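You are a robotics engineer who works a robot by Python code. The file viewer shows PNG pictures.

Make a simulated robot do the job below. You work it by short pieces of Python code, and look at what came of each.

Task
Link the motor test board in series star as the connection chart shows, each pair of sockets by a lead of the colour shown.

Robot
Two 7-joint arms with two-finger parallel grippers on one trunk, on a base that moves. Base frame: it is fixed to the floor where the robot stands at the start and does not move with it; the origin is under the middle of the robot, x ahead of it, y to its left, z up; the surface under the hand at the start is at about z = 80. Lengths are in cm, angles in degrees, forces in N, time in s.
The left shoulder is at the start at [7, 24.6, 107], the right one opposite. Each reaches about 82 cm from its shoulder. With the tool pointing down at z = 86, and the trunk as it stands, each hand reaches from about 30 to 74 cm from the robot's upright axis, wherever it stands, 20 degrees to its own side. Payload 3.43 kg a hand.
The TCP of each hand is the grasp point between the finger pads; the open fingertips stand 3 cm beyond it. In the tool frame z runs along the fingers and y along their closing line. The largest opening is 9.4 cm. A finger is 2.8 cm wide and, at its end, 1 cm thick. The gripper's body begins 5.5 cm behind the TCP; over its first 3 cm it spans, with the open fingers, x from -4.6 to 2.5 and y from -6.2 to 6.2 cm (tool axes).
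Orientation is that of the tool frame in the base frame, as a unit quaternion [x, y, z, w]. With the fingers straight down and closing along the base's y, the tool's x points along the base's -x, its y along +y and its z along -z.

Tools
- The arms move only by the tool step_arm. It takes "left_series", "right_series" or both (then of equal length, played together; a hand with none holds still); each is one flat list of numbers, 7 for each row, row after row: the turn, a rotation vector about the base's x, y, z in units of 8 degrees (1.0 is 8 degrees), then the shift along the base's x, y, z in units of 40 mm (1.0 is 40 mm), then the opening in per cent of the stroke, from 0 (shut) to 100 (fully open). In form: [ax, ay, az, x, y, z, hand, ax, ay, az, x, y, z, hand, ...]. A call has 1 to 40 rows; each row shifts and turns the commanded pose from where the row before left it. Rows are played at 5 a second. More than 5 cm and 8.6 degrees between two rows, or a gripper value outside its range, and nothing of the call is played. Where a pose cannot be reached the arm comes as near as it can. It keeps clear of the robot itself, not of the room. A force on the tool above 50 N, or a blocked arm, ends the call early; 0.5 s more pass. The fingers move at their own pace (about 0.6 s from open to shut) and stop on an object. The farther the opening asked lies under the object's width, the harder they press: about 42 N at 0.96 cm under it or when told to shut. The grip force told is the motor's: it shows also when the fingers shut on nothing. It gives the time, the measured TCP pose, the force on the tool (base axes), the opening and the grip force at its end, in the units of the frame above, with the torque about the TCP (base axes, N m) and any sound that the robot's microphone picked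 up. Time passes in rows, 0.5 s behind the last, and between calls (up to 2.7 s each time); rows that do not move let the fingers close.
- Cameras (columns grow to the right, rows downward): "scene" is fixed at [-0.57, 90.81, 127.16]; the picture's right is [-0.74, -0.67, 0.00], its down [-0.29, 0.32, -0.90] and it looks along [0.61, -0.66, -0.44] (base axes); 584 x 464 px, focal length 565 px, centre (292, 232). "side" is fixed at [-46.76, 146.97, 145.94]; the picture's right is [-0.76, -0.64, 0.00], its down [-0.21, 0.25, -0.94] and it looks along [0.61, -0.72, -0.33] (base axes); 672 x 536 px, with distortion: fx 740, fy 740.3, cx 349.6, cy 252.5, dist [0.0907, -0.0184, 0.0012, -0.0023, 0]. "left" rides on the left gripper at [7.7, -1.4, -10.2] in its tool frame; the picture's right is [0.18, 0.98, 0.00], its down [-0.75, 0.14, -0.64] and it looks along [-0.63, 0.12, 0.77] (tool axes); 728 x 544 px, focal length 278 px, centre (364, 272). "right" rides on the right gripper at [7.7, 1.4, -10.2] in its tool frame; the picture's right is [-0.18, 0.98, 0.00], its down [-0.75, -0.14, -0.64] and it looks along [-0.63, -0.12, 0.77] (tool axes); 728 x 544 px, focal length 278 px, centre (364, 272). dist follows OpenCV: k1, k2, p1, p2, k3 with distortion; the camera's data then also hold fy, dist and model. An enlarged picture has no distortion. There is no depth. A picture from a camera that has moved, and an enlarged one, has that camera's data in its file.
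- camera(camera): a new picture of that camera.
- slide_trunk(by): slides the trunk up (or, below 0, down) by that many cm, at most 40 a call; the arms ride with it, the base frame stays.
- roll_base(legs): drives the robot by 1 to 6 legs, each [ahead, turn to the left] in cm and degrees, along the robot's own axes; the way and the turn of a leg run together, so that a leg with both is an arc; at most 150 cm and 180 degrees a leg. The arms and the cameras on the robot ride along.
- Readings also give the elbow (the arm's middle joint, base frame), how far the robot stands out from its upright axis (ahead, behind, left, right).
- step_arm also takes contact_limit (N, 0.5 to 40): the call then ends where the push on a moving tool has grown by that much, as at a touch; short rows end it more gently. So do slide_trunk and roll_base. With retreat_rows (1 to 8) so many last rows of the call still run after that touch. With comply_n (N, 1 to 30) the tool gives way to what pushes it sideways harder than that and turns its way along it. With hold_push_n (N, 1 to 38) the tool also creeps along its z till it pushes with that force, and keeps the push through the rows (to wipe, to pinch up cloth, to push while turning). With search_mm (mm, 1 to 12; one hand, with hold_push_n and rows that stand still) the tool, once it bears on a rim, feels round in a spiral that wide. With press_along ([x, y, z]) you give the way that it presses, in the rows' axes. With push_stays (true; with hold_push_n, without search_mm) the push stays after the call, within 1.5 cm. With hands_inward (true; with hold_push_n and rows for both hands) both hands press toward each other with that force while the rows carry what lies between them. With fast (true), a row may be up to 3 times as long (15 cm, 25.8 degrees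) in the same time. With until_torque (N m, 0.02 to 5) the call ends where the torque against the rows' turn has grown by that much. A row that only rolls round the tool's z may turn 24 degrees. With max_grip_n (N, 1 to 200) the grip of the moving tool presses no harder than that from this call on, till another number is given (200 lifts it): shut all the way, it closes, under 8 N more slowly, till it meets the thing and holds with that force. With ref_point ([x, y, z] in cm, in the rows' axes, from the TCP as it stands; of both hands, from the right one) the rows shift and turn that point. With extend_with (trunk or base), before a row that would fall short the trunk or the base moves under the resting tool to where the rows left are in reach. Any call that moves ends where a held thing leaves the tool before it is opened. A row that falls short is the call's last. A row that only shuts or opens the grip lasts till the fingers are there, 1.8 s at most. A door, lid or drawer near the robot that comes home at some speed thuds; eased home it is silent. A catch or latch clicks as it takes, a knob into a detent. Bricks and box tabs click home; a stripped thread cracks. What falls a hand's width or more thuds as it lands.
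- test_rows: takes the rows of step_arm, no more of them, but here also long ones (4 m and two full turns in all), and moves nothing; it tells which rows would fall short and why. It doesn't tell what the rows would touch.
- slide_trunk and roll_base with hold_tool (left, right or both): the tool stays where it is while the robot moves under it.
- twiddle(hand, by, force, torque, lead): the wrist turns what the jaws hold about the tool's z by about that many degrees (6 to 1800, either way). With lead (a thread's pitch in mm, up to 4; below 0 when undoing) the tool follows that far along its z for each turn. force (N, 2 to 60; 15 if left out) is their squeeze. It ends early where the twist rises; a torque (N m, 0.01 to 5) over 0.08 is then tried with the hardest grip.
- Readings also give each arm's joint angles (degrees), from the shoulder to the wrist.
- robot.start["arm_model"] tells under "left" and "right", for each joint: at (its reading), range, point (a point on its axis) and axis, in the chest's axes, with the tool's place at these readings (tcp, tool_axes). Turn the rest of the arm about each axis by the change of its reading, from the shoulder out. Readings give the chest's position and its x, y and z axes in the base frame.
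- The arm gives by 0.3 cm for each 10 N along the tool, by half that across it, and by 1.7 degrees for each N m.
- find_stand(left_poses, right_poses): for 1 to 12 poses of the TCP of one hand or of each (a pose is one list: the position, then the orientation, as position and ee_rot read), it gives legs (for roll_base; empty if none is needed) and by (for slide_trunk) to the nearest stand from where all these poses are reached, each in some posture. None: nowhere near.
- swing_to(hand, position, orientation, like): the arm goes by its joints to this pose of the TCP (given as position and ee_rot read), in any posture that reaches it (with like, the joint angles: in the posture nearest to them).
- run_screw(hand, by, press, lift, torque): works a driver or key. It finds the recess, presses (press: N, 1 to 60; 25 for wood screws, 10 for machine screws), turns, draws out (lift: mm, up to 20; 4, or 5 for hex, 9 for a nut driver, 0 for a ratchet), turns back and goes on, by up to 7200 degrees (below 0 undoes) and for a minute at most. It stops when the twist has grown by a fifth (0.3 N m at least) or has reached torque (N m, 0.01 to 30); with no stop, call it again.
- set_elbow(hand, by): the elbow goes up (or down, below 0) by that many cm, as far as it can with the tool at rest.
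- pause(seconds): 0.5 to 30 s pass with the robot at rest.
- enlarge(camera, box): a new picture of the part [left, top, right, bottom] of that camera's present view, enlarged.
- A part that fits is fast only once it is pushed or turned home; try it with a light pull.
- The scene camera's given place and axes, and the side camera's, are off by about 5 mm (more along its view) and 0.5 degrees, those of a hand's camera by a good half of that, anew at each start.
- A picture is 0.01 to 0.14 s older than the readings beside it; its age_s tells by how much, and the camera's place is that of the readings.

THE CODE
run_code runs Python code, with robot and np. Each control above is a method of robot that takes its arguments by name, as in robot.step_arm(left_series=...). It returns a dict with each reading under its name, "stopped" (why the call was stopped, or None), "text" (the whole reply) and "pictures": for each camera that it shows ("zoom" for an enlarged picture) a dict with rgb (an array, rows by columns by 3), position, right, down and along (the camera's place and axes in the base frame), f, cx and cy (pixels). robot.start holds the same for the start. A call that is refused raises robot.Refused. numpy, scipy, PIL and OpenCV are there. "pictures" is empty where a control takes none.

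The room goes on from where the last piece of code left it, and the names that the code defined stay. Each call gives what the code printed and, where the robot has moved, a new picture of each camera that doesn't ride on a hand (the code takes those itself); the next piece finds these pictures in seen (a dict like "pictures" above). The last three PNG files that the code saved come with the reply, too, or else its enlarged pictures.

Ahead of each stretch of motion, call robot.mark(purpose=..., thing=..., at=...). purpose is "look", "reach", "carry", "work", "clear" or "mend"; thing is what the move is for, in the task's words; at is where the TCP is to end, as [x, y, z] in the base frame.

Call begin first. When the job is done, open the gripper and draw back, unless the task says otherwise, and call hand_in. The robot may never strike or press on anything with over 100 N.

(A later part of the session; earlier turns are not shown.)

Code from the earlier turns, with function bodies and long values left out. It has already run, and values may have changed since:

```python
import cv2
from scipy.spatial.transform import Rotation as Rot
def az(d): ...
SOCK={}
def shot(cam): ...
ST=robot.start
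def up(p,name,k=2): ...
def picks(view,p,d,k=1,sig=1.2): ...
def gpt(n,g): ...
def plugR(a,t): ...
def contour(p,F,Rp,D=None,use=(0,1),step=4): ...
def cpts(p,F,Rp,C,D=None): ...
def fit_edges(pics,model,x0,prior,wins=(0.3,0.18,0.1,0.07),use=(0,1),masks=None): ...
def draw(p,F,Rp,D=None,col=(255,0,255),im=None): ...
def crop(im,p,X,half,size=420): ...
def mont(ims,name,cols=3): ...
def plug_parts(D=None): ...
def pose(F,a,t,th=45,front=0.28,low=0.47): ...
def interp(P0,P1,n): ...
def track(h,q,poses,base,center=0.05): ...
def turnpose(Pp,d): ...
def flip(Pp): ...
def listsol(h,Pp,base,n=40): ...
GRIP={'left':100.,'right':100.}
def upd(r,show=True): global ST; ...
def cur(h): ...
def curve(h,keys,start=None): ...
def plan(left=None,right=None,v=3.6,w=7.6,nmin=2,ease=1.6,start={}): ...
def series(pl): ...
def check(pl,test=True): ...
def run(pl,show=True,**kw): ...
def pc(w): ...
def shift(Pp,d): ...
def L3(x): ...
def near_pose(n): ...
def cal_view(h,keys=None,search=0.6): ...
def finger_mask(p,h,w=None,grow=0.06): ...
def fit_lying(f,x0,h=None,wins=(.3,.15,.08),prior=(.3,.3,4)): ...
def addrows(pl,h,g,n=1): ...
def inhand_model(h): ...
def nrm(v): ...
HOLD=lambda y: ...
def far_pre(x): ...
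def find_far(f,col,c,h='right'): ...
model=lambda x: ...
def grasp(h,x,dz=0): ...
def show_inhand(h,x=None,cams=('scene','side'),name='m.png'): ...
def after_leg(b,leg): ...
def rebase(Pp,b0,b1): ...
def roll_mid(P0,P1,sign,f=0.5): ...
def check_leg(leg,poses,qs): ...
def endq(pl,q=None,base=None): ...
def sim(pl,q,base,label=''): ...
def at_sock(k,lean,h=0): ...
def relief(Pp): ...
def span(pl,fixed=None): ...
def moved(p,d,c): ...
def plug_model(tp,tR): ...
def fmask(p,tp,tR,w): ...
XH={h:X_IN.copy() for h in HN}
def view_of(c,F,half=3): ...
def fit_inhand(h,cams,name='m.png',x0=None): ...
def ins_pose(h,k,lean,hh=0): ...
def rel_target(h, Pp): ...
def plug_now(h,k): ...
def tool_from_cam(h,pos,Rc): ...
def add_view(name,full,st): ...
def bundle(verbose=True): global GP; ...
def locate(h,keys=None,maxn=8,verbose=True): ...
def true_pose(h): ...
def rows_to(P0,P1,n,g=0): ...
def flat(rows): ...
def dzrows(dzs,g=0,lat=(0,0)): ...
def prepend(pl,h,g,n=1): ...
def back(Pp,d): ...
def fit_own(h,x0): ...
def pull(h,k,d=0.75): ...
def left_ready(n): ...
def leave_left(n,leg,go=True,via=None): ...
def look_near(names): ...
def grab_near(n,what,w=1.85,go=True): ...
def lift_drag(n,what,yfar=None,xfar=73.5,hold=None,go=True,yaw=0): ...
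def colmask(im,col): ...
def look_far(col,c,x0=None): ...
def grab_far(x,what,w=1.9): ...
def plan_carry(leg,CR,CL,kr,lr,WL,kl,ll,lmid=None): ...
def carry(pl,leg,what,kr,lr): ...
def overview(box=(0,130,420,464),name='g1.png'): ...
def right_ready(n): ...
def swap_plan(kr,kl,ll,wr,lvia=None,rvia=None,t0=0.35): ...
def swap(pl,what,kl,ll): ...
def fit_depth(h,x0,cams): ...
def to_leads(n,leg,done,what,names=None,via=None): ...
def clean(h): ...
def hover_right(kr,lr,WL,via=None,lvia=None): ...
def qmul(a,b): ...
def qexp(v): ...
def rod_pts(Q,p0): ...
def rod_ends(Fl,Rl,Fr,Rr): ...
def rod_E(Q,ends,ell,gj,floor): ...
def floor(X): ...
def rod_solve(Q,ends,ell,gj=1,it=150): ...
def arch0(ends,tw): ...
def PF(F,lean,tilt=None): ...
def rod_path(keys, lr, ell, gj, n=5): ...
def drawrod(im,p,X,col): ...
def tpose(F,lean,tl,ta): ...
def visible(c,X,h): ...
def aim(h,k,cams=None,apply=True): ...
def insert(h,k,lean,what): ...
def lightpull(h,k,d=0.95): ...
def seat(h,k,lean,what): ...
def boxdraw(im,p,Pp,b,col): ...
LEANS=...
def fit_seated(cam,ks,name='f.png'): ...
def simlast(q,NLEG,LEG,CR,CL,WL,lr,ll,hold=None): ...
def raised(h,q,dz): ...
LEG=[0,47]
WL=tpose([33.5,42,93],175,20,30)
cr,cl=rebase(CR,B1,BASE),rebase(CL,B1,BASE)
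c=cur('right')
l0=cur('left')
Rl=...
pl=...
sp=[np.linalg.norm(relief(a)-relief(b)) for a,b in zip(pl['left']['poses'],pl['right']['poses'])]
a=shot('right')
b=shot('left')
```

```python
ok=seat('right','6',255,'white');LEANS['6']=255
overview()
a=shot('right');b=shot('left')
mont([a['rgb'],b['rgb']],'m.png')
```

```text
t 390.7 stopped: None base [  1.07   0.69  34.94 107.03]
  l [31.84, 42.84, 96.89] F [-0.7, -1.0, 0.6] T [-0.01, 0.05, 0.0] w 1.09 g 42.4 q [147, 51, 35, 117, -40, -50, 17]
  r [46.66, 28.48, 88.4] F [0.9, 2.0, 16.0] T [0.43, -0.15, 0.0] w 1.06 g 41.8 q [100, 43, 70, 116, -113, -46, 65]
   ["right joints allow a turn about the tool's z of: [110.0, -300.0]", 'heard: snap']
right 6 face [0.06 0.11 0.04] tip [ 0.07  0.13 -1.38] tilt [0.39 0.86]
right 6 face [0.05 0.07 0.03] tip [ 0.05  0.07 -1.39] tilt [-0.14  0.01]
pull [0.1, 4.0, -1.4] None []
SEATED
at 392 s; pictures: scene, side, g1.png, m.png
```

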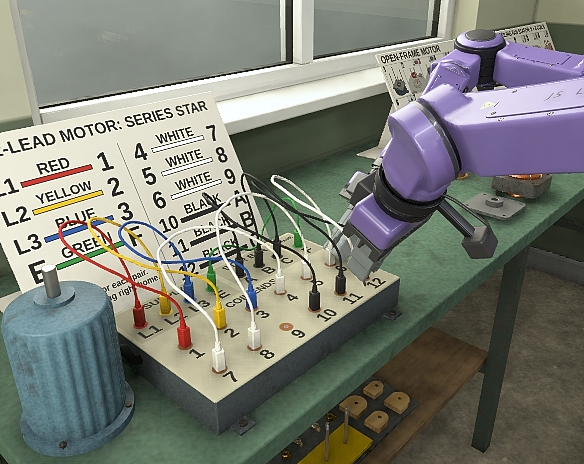

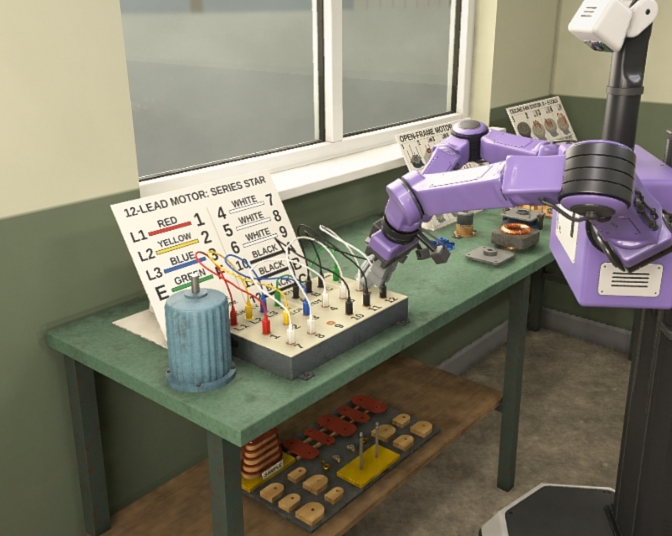

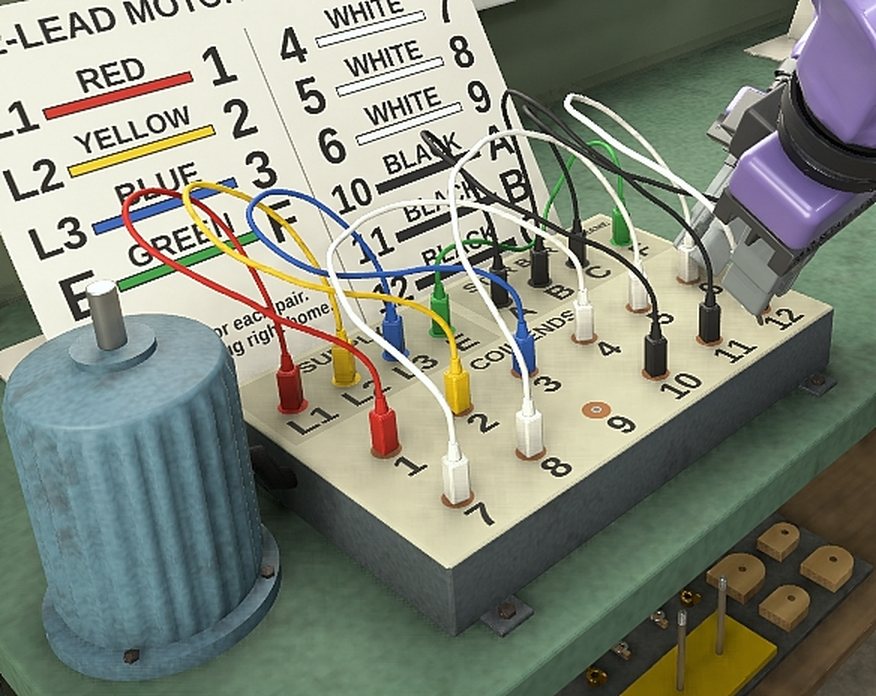

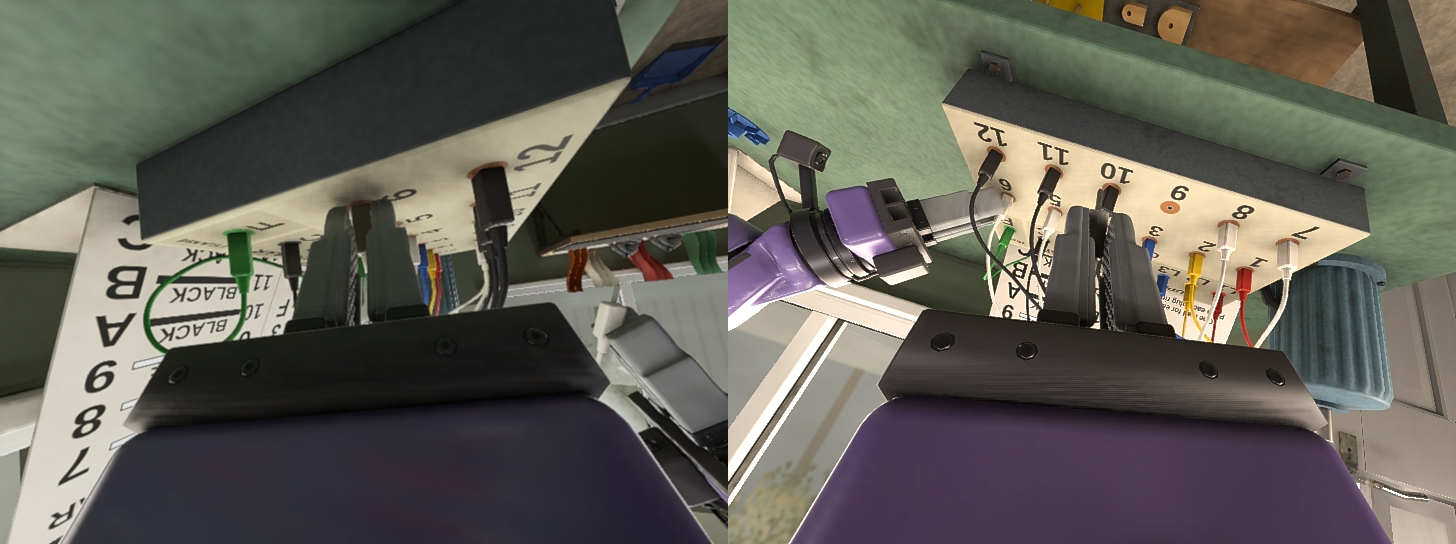

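```python
ll=178
locate('left',verbose=False);XH['left'],_=fit_own('left',XH['left'])
c=cur('right');b1=back(c,7);H=ins_pose('left','9',ll,2.4);lt=true_pose('left');GRIP['right']=pc(2.3)
endR=shift(b1,[2,-7,7])
pl=plan(right=[(0.5,b1,pc(2.3)),(1,endR,100)],left=[(0.1,lt),(0.5,tpose([35.8,46.8,92],177,13,25)),(0.85,shift(H,1.3*az(ll)+[0,0,1.8])),(1,H)],start={'left':lt},v=2.6);prepend(pl,'right',pc(2.3),2)
check(pl);print(np.round(pl['right']['rows'][:,6]),np.round([p[0] for p in pl['left']['poses']],1))
d=max(np.linalg.norm(relief(p)-SOCK['6']-[0,0,3.8]) for p in pl['left']['poses']);print('max span',d);assert d<32
swap(pl,'white','9',ll)
aim('left','9')
overview()
```

```text
left own [ 0.5   0.02  4.24 45.    0.5 ] ok 0.87 s -0.04 t 0.00
left n 11 ikerr 0.000 self 13.9 env 8.8 tip z 85.8 q [139.  40.  25. 112. -79. -12.  26.]
right n 11 ikerr 0.000 self 14.1 env 6.3 tip z 83.4 q [118.  69.  74. 132. -80. -58.  45.]
arm-arm 16.1 at row 0
every row is in reach
[ 24.  24.  24.  24.  24.  27.  47.  65.  81.  95. 100.] [[32.  43.  96.8]
 [32.  43.  96.8]
 [32.  42.9 96.8]
 [32.3 43.8 96.7]
 [33.1 46.  96.3]
 [34.  47.3 95.8]
 [35.  47.6 94.8]
 [36.2 47.8 93.5]
 [37.1 47.8 92.3]
 [38.  47.8 91.2]
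 [38.2 47.8 90.8]]
max span 20.603218748594173
t 395.0 stopped: None base [  1.12   0.73  34.94 107.11]
  l [38.23, 47.73, 90.91] F [-0.8, 0.9, -0.3] T [-0.05, 0.0, 0.02] w 1.09 g 42.2 q [138, 42, 27, 112, -79, -14, 26]
  r [47.42, 16.31, 100.45] F [-0.7, -0.6, -0.8] T [0.0, 0.01, -0.01] w 9.4 g 0.1 q [118, 69, 74, 133, -80, -58, 46]
   ["left joints allow a turn about the tool's z of: [200.0, -290.0]", "right joints allow a turn about the tool's z of: [130.0, -210.0]"]
left ['9'] corr [ 0.05 -0.02  0.11 -0.01 -0.05 -0.02] res 0.2
left own [ 0.51  0.02  4.24 45.    0.28] ok 0.86 s -0.03 t 0.00
right no sockets seen
   right dt -0.10 ds -0.06 ok 0.86
   scene dt -0.01 ds 0.02 ok 0.89
   side dt -0.01 ds 0.03 ok 1.00
left 9 face [-0.03  0.01  2.46] tip [-0.04  0.01  1.04] tilt [-0.36 -0.2 ]
at 395 s; pictures: scene, side, m.png, g1.png
```

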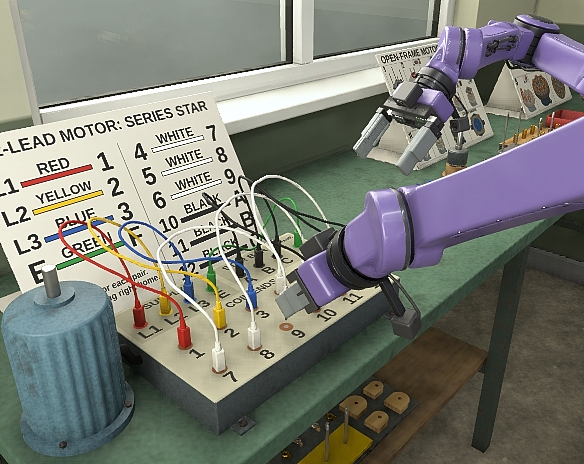

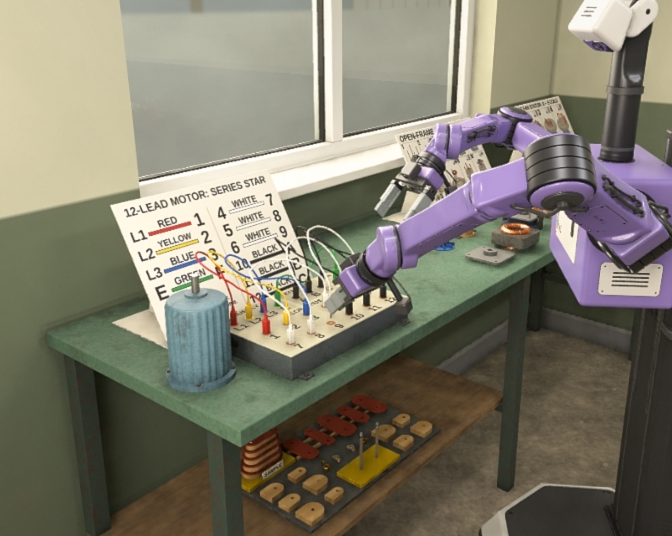

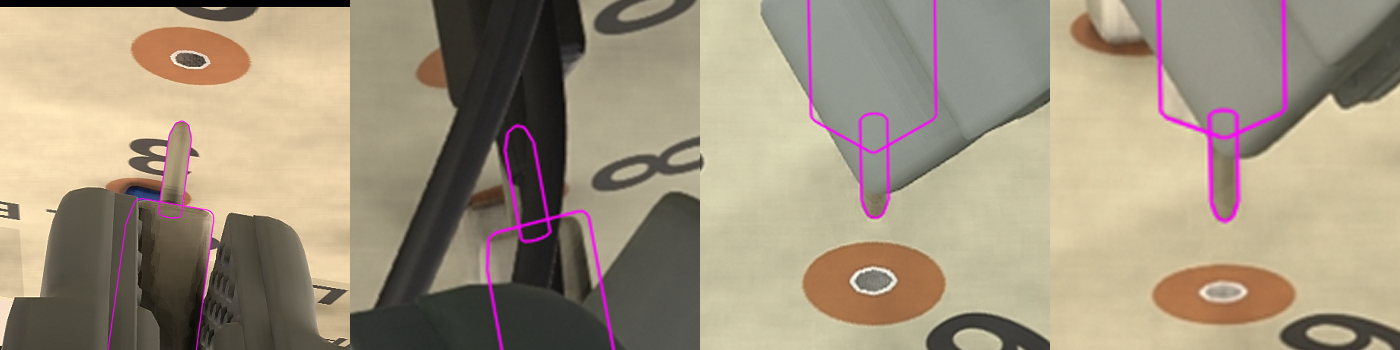

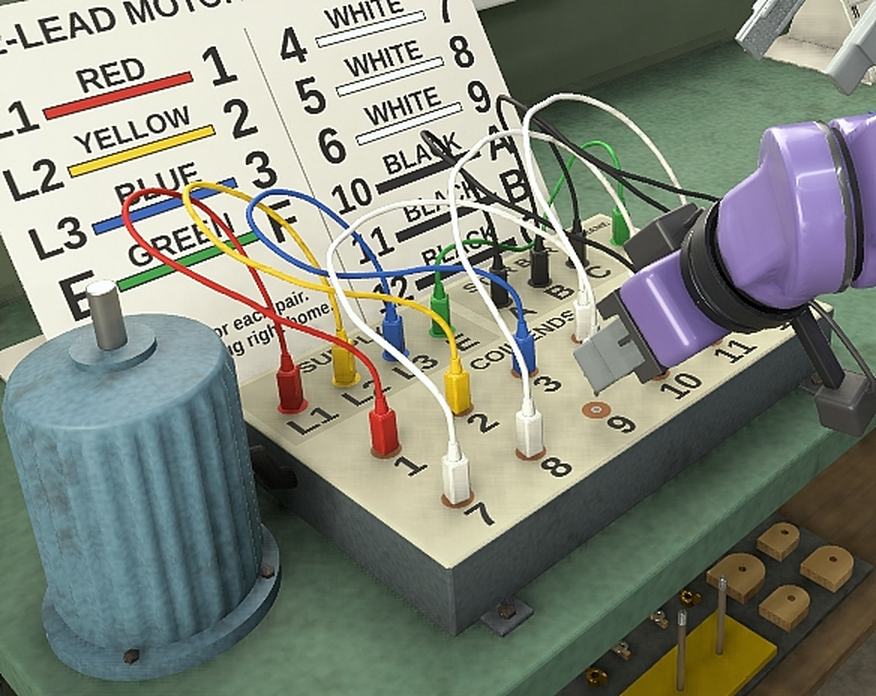

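```python
ok=seat('left','9',178,'white');LEANS['9']=178
overview()
```

```text
t 397.9 stopped: None base [  1.07   0.56  34.94 107.  ]
  l [38.29, 47.8, 88.49] F [0.5, 1.1, 14.2] T [0.05, -0.31, 0.02] w 1.09 g 42.5 q [133, 42, 27, 112, -100, -11, 44]
  r [47.31, 16.3, 100.48] F [0.4, 0.3, -0.1] T [-0.01, 0.01, -0.02] w 9.4 g 0.0 q [118, 69, 74, 133, -80, -58, 46]
   ["left joints allow a turn about the tool's z of: [280.0, -130.0]", 'heard: snap']
left 9 face [ 0.02 -0.08  0.05] tip [ 0.05 -0.08 -1.37] tilt [0.93 0.15]
left 9 face [0.03 0.03 0.08] tip [ 0.03  0.03 -1.34] tilt [ 0.01 -0.15]
pull [1.9, -0.9, -4.6] None []
SEATED
at 399 s; pictures: scene, side, g1.png
```

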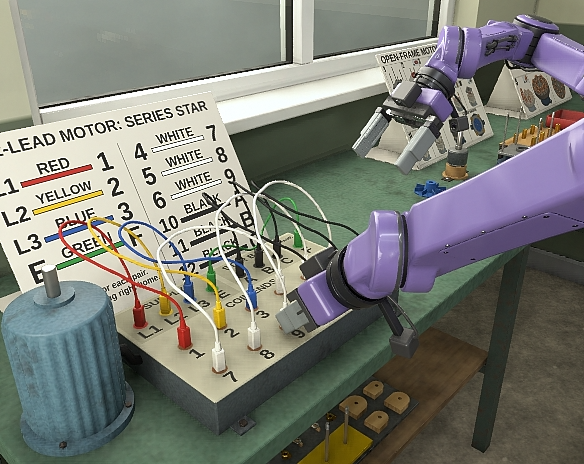

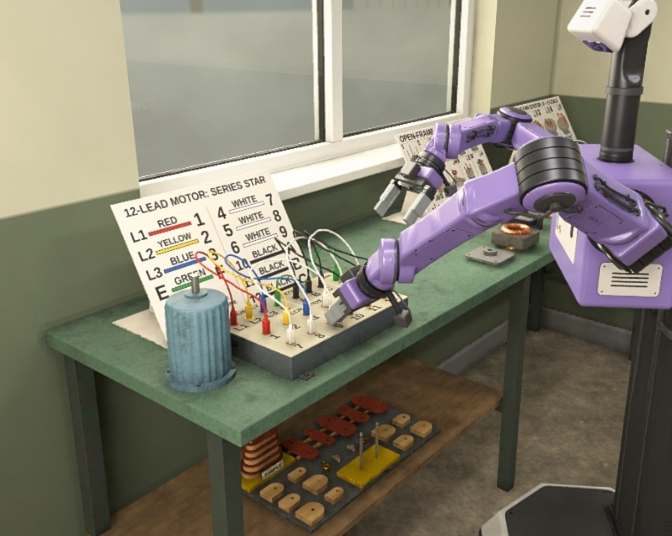

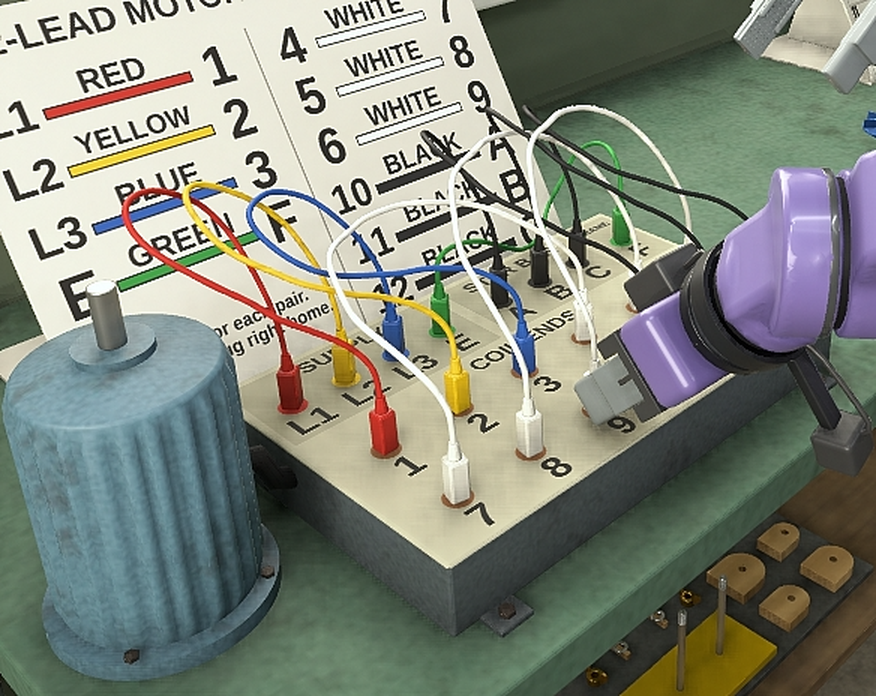

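```python
c=cur('left');b1=back(c,7);GRIP['left']=pc(2.3);endL=shift(b1,[-7,-3,6])
pl=plan(left=[(0.45,b1,pc(2.3)),(1,endL,100)],v=2.8);prepend(pl,'left',pc(2.3),2);check(pl)
robot.mark(purpose='clear',thing='white lead',at=L3(endL[0]));r=run(pl);assert r['stopped'] is None
overview()
```

```text
left n 10 ikerr 0.000 self 13.8 env 6.6 tip z 83.4 q [168.  81.  22. 136. -73. -54.  30.]
arm-arm 26.8 at row 0
every row is in reach
t 402.2 stopped: None base [  1.12   0.77  34.93 106.83]
  l [26.16, 44.94, 99.39] F [-0.6, -0.5, 0.2] T [-0.01, -0.01, 0.03] w 9.41 g 0.1 q [170, 81, 20, 136, -73, -54, 30]
  r [47.4, 16.47, 100.44] F [0.3, 0.6, 0.6] T [0.02, 0.02, 0.0] w 9.4 g 0.1 q [119, 69, 74, 133, -79, -59, 46]
   ["left joints allow a turn about the tool's z of: [200.0, -140.0]"]
at 402 s; pictures: scene, side, g1.png
```

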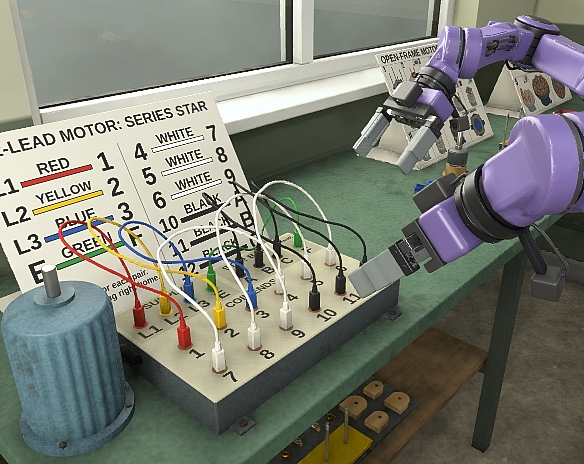

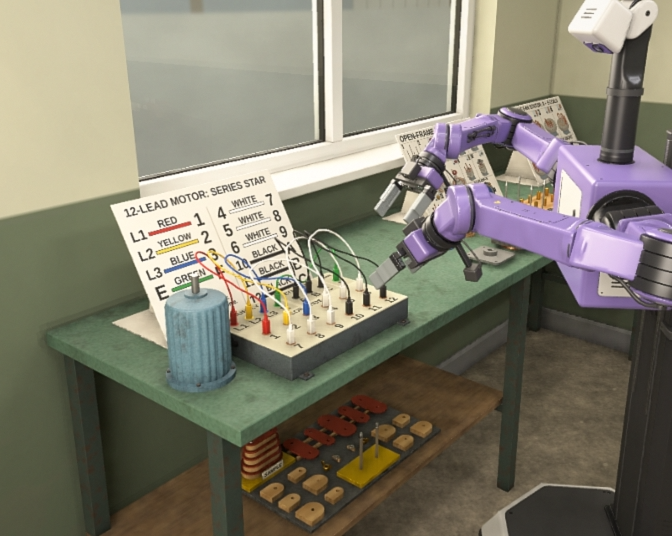

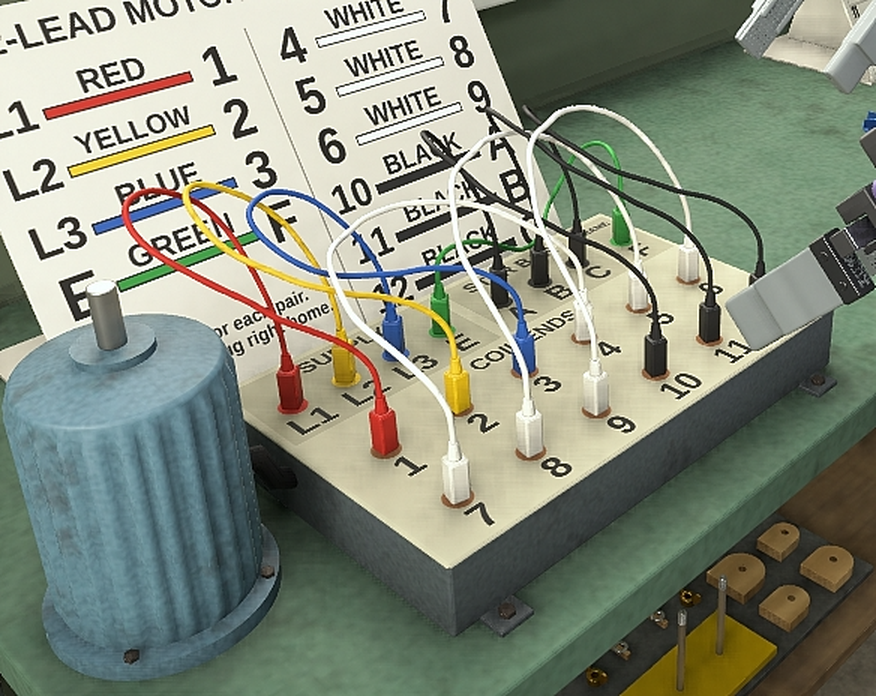

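```python
K=['L1','L2','L3','E','A','B','C','F','1','2','3','4','5','6','7','8','9','10','11','12']
a=fit_seated('scene',K[:-1],'f.png')
b=fit_seated('side',K,'f2.png')
l=shot('left');r_=shot('right')
mont([l['rgb'],r_['rgb']],'m.png')
```

```text
scene {'L1': 0.07, 'L2': 0.06, 'L3': 0.06, 'E': 0.04, 'A': 0.1, 'B': 0.06, 'C': 0.06, 'F': 0.06, '1': 0.07, '2': 0.08, '3': 0.06, '4': 0.04, '5': 0.06, '6': 0.05, '7': 0.08, '8': 0.08, '9': 0.04, '10': 0.03, '11': 0.03}
side {'L1': 0.07, 'L2': 0.06, 'L3': 0.05, 'E': -0.13, 'A': -0.1, 'B': 0.05, 'C': -0.1, 'F': 0.02, '1': 0.09, '2': 0.03, '3': 0.06, '4': 0.04, '5': 0.09, '6': 0.05, '7': 0.09, '8': 0.08, '9': 0.05, '10': 0.04, '11': 0.05, '12': 0.04}
at 402 s; pictures: f.png, f2.png, m.png
```

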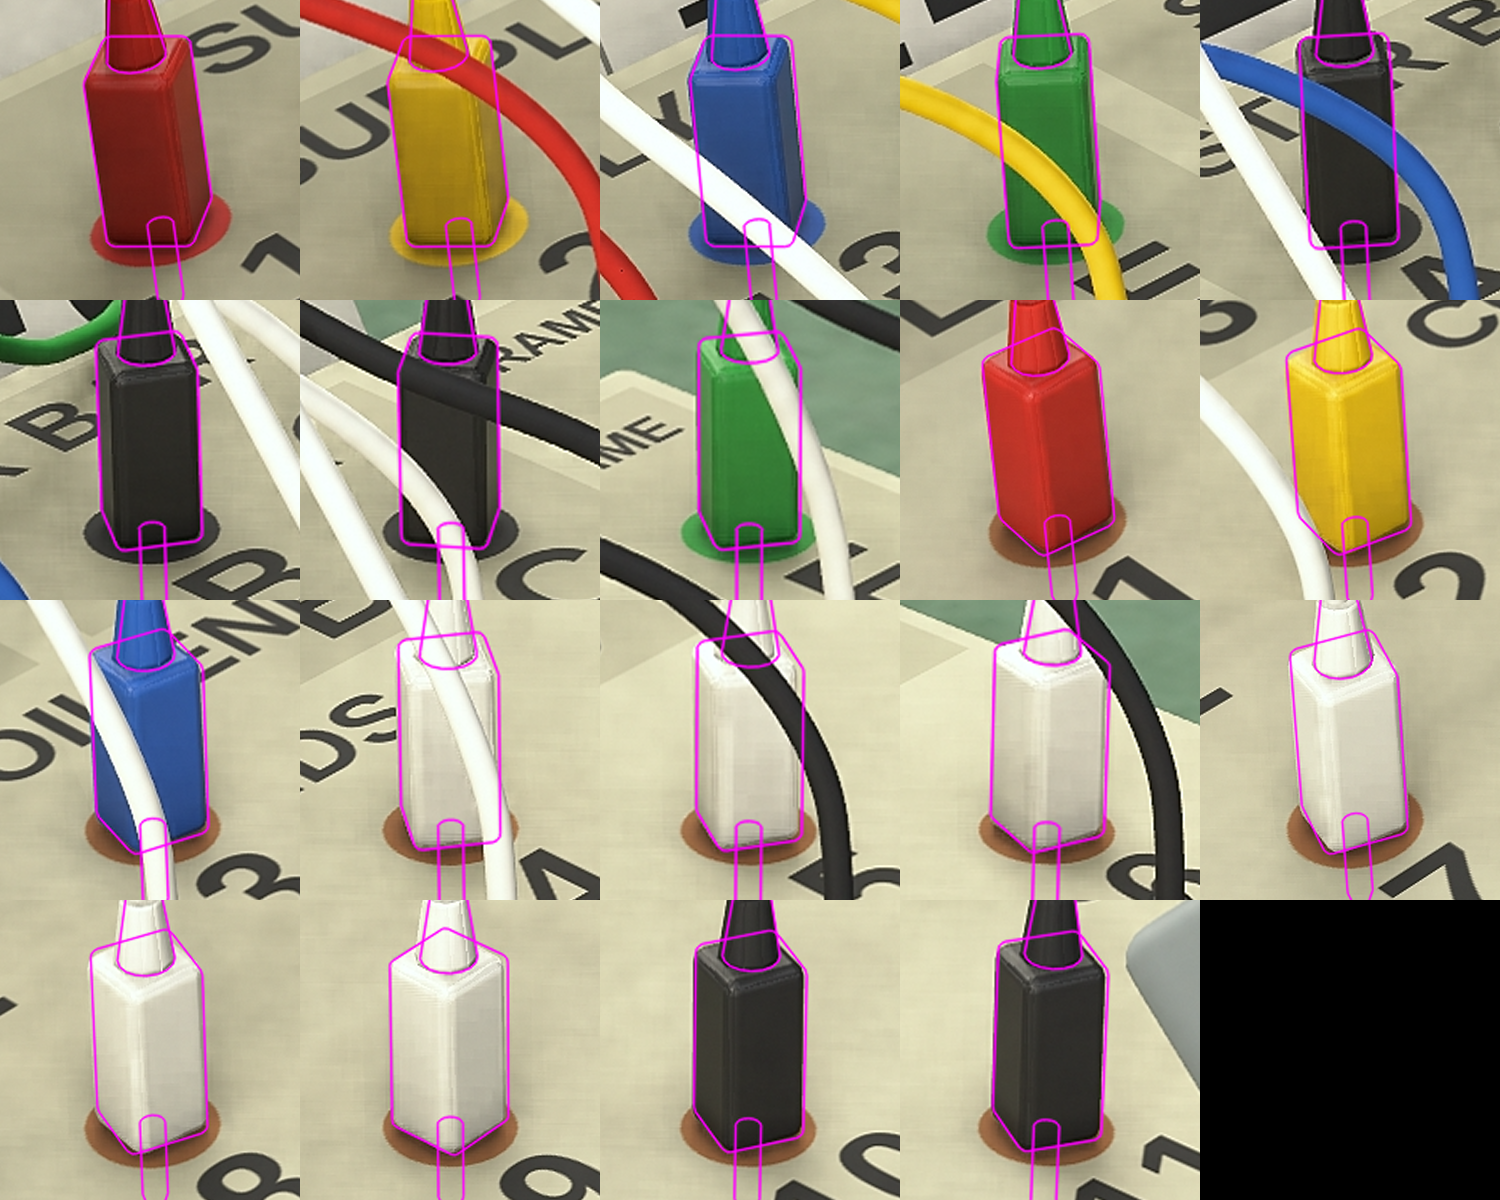

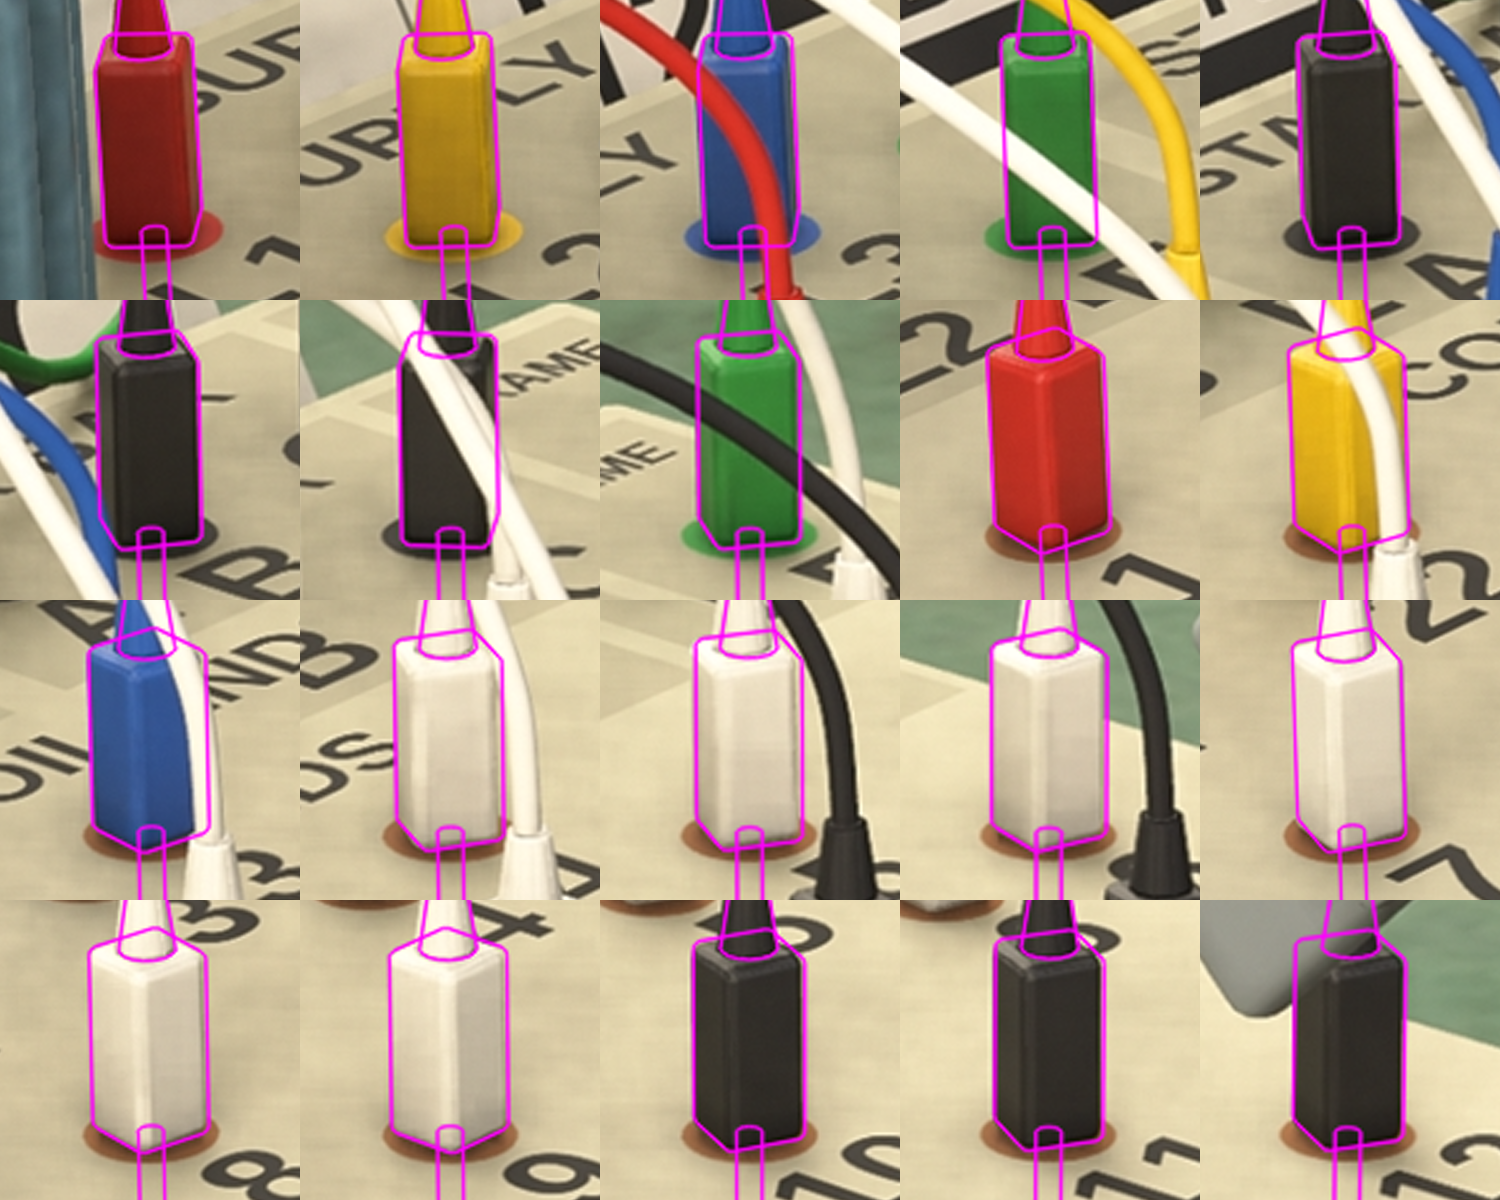

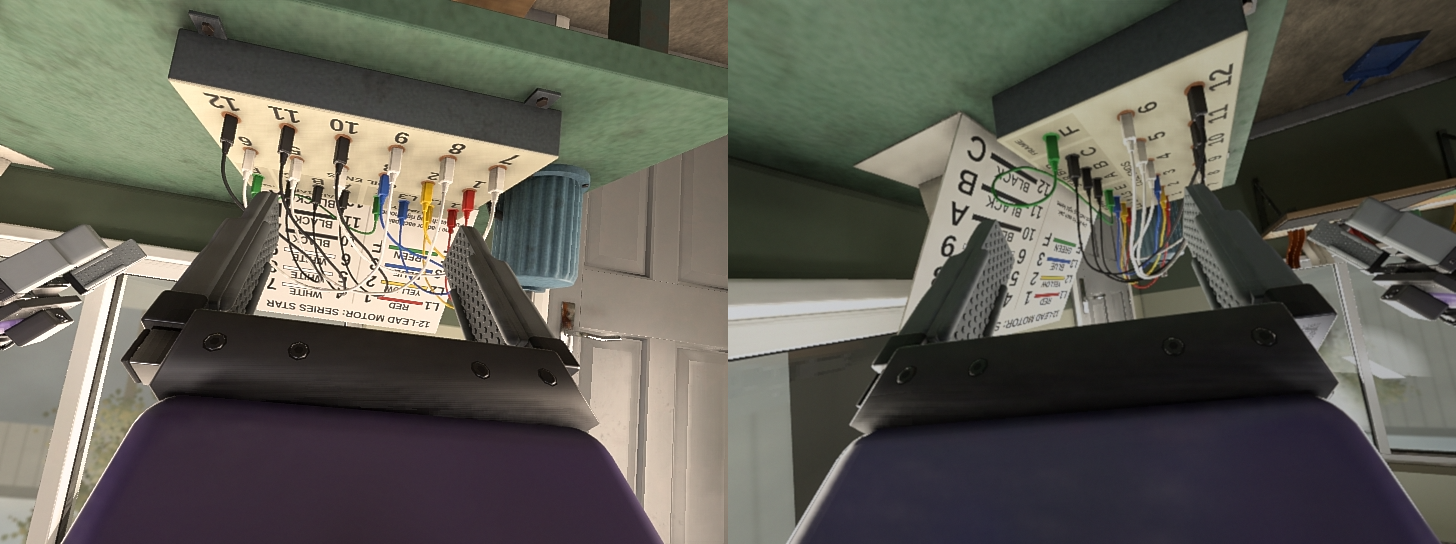

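```python
s0=robot.start['pictures'];n1=robot.camera(camera='scene')['pictures']['scene']['rgb'];n2=robot.camera(camera='side')['pictures']['side']['rgb']
up=lambda im,b,s:cv2.resize(np.ascontiguousarray(im[b[1]:b[3],b[0]:b[2]]),None,fx=s,fy=s,interpolation=cv2.INTER_CUBIC)
mont([up(s0['scene']['rgb'],(0,0,584,464),1.5),up(n1,(0,0,584,464),1.5)],'m.png')
mont([up(s0['side']['rgb'],(330,110,620,330),3),up(n2,(330,110,620,330),3)],'f.png')
```

```text
at 402 s; pictures: m.png, f.png
```

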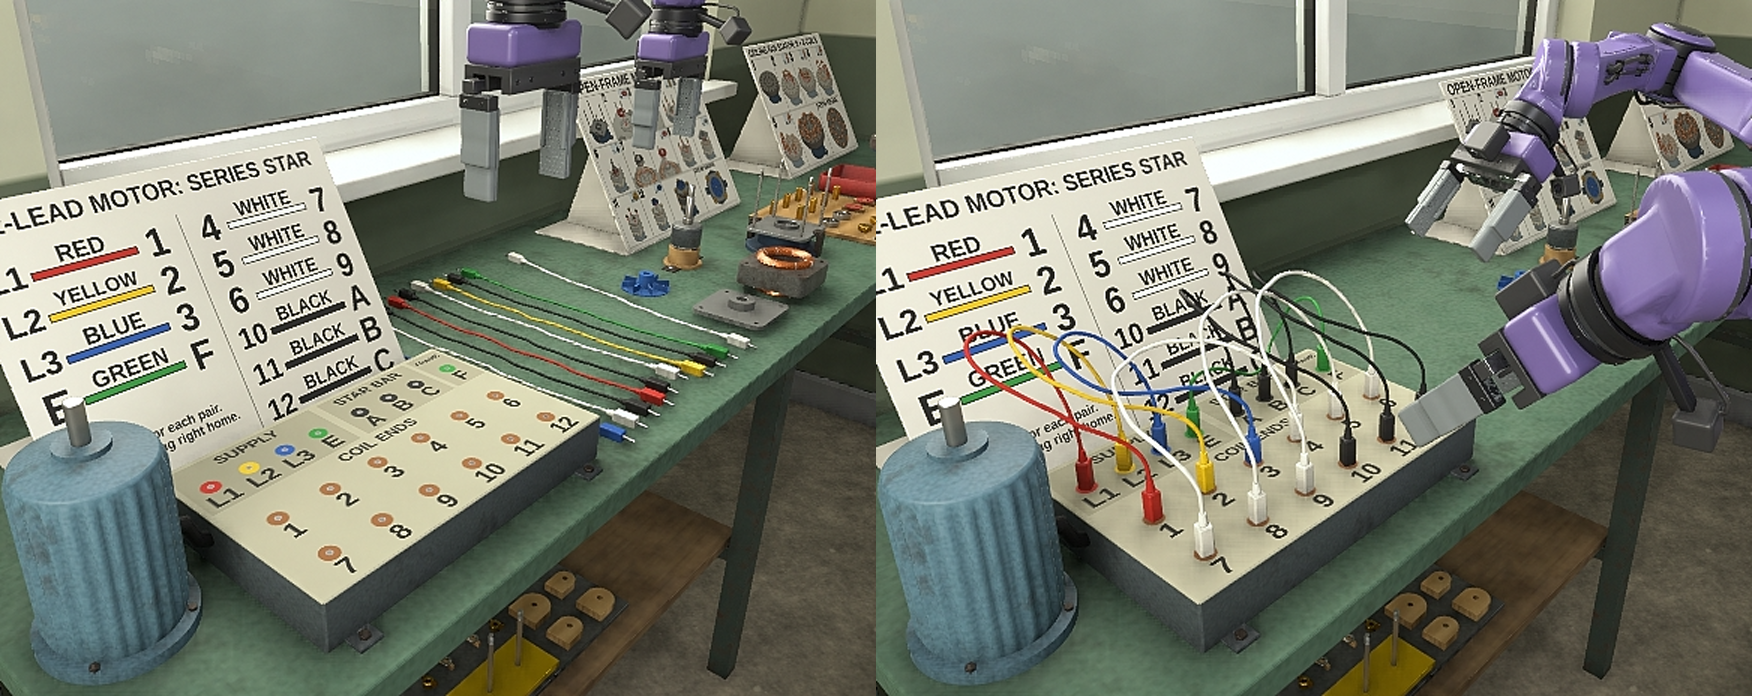

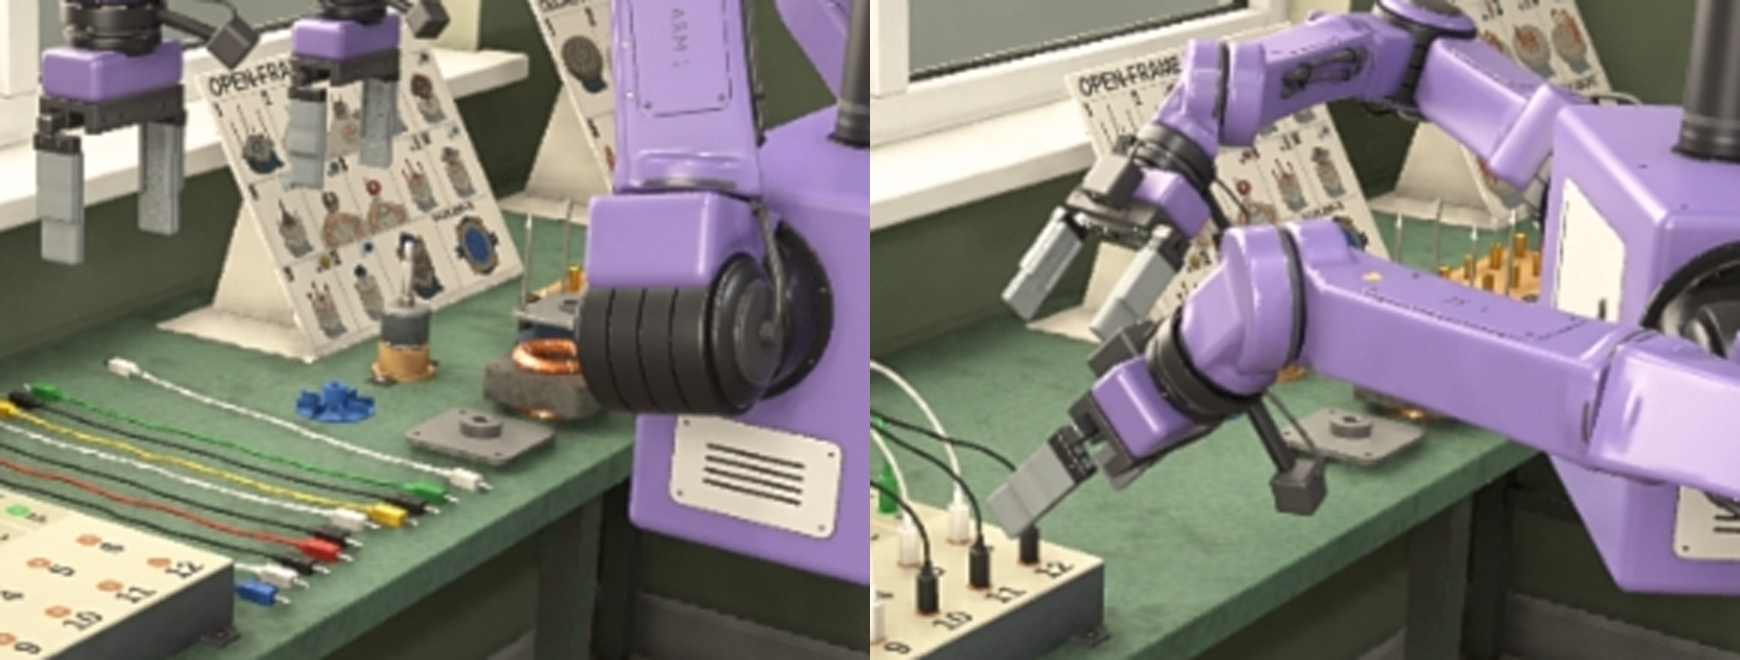

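Request:
hand_in()

```text
Handed in.
```

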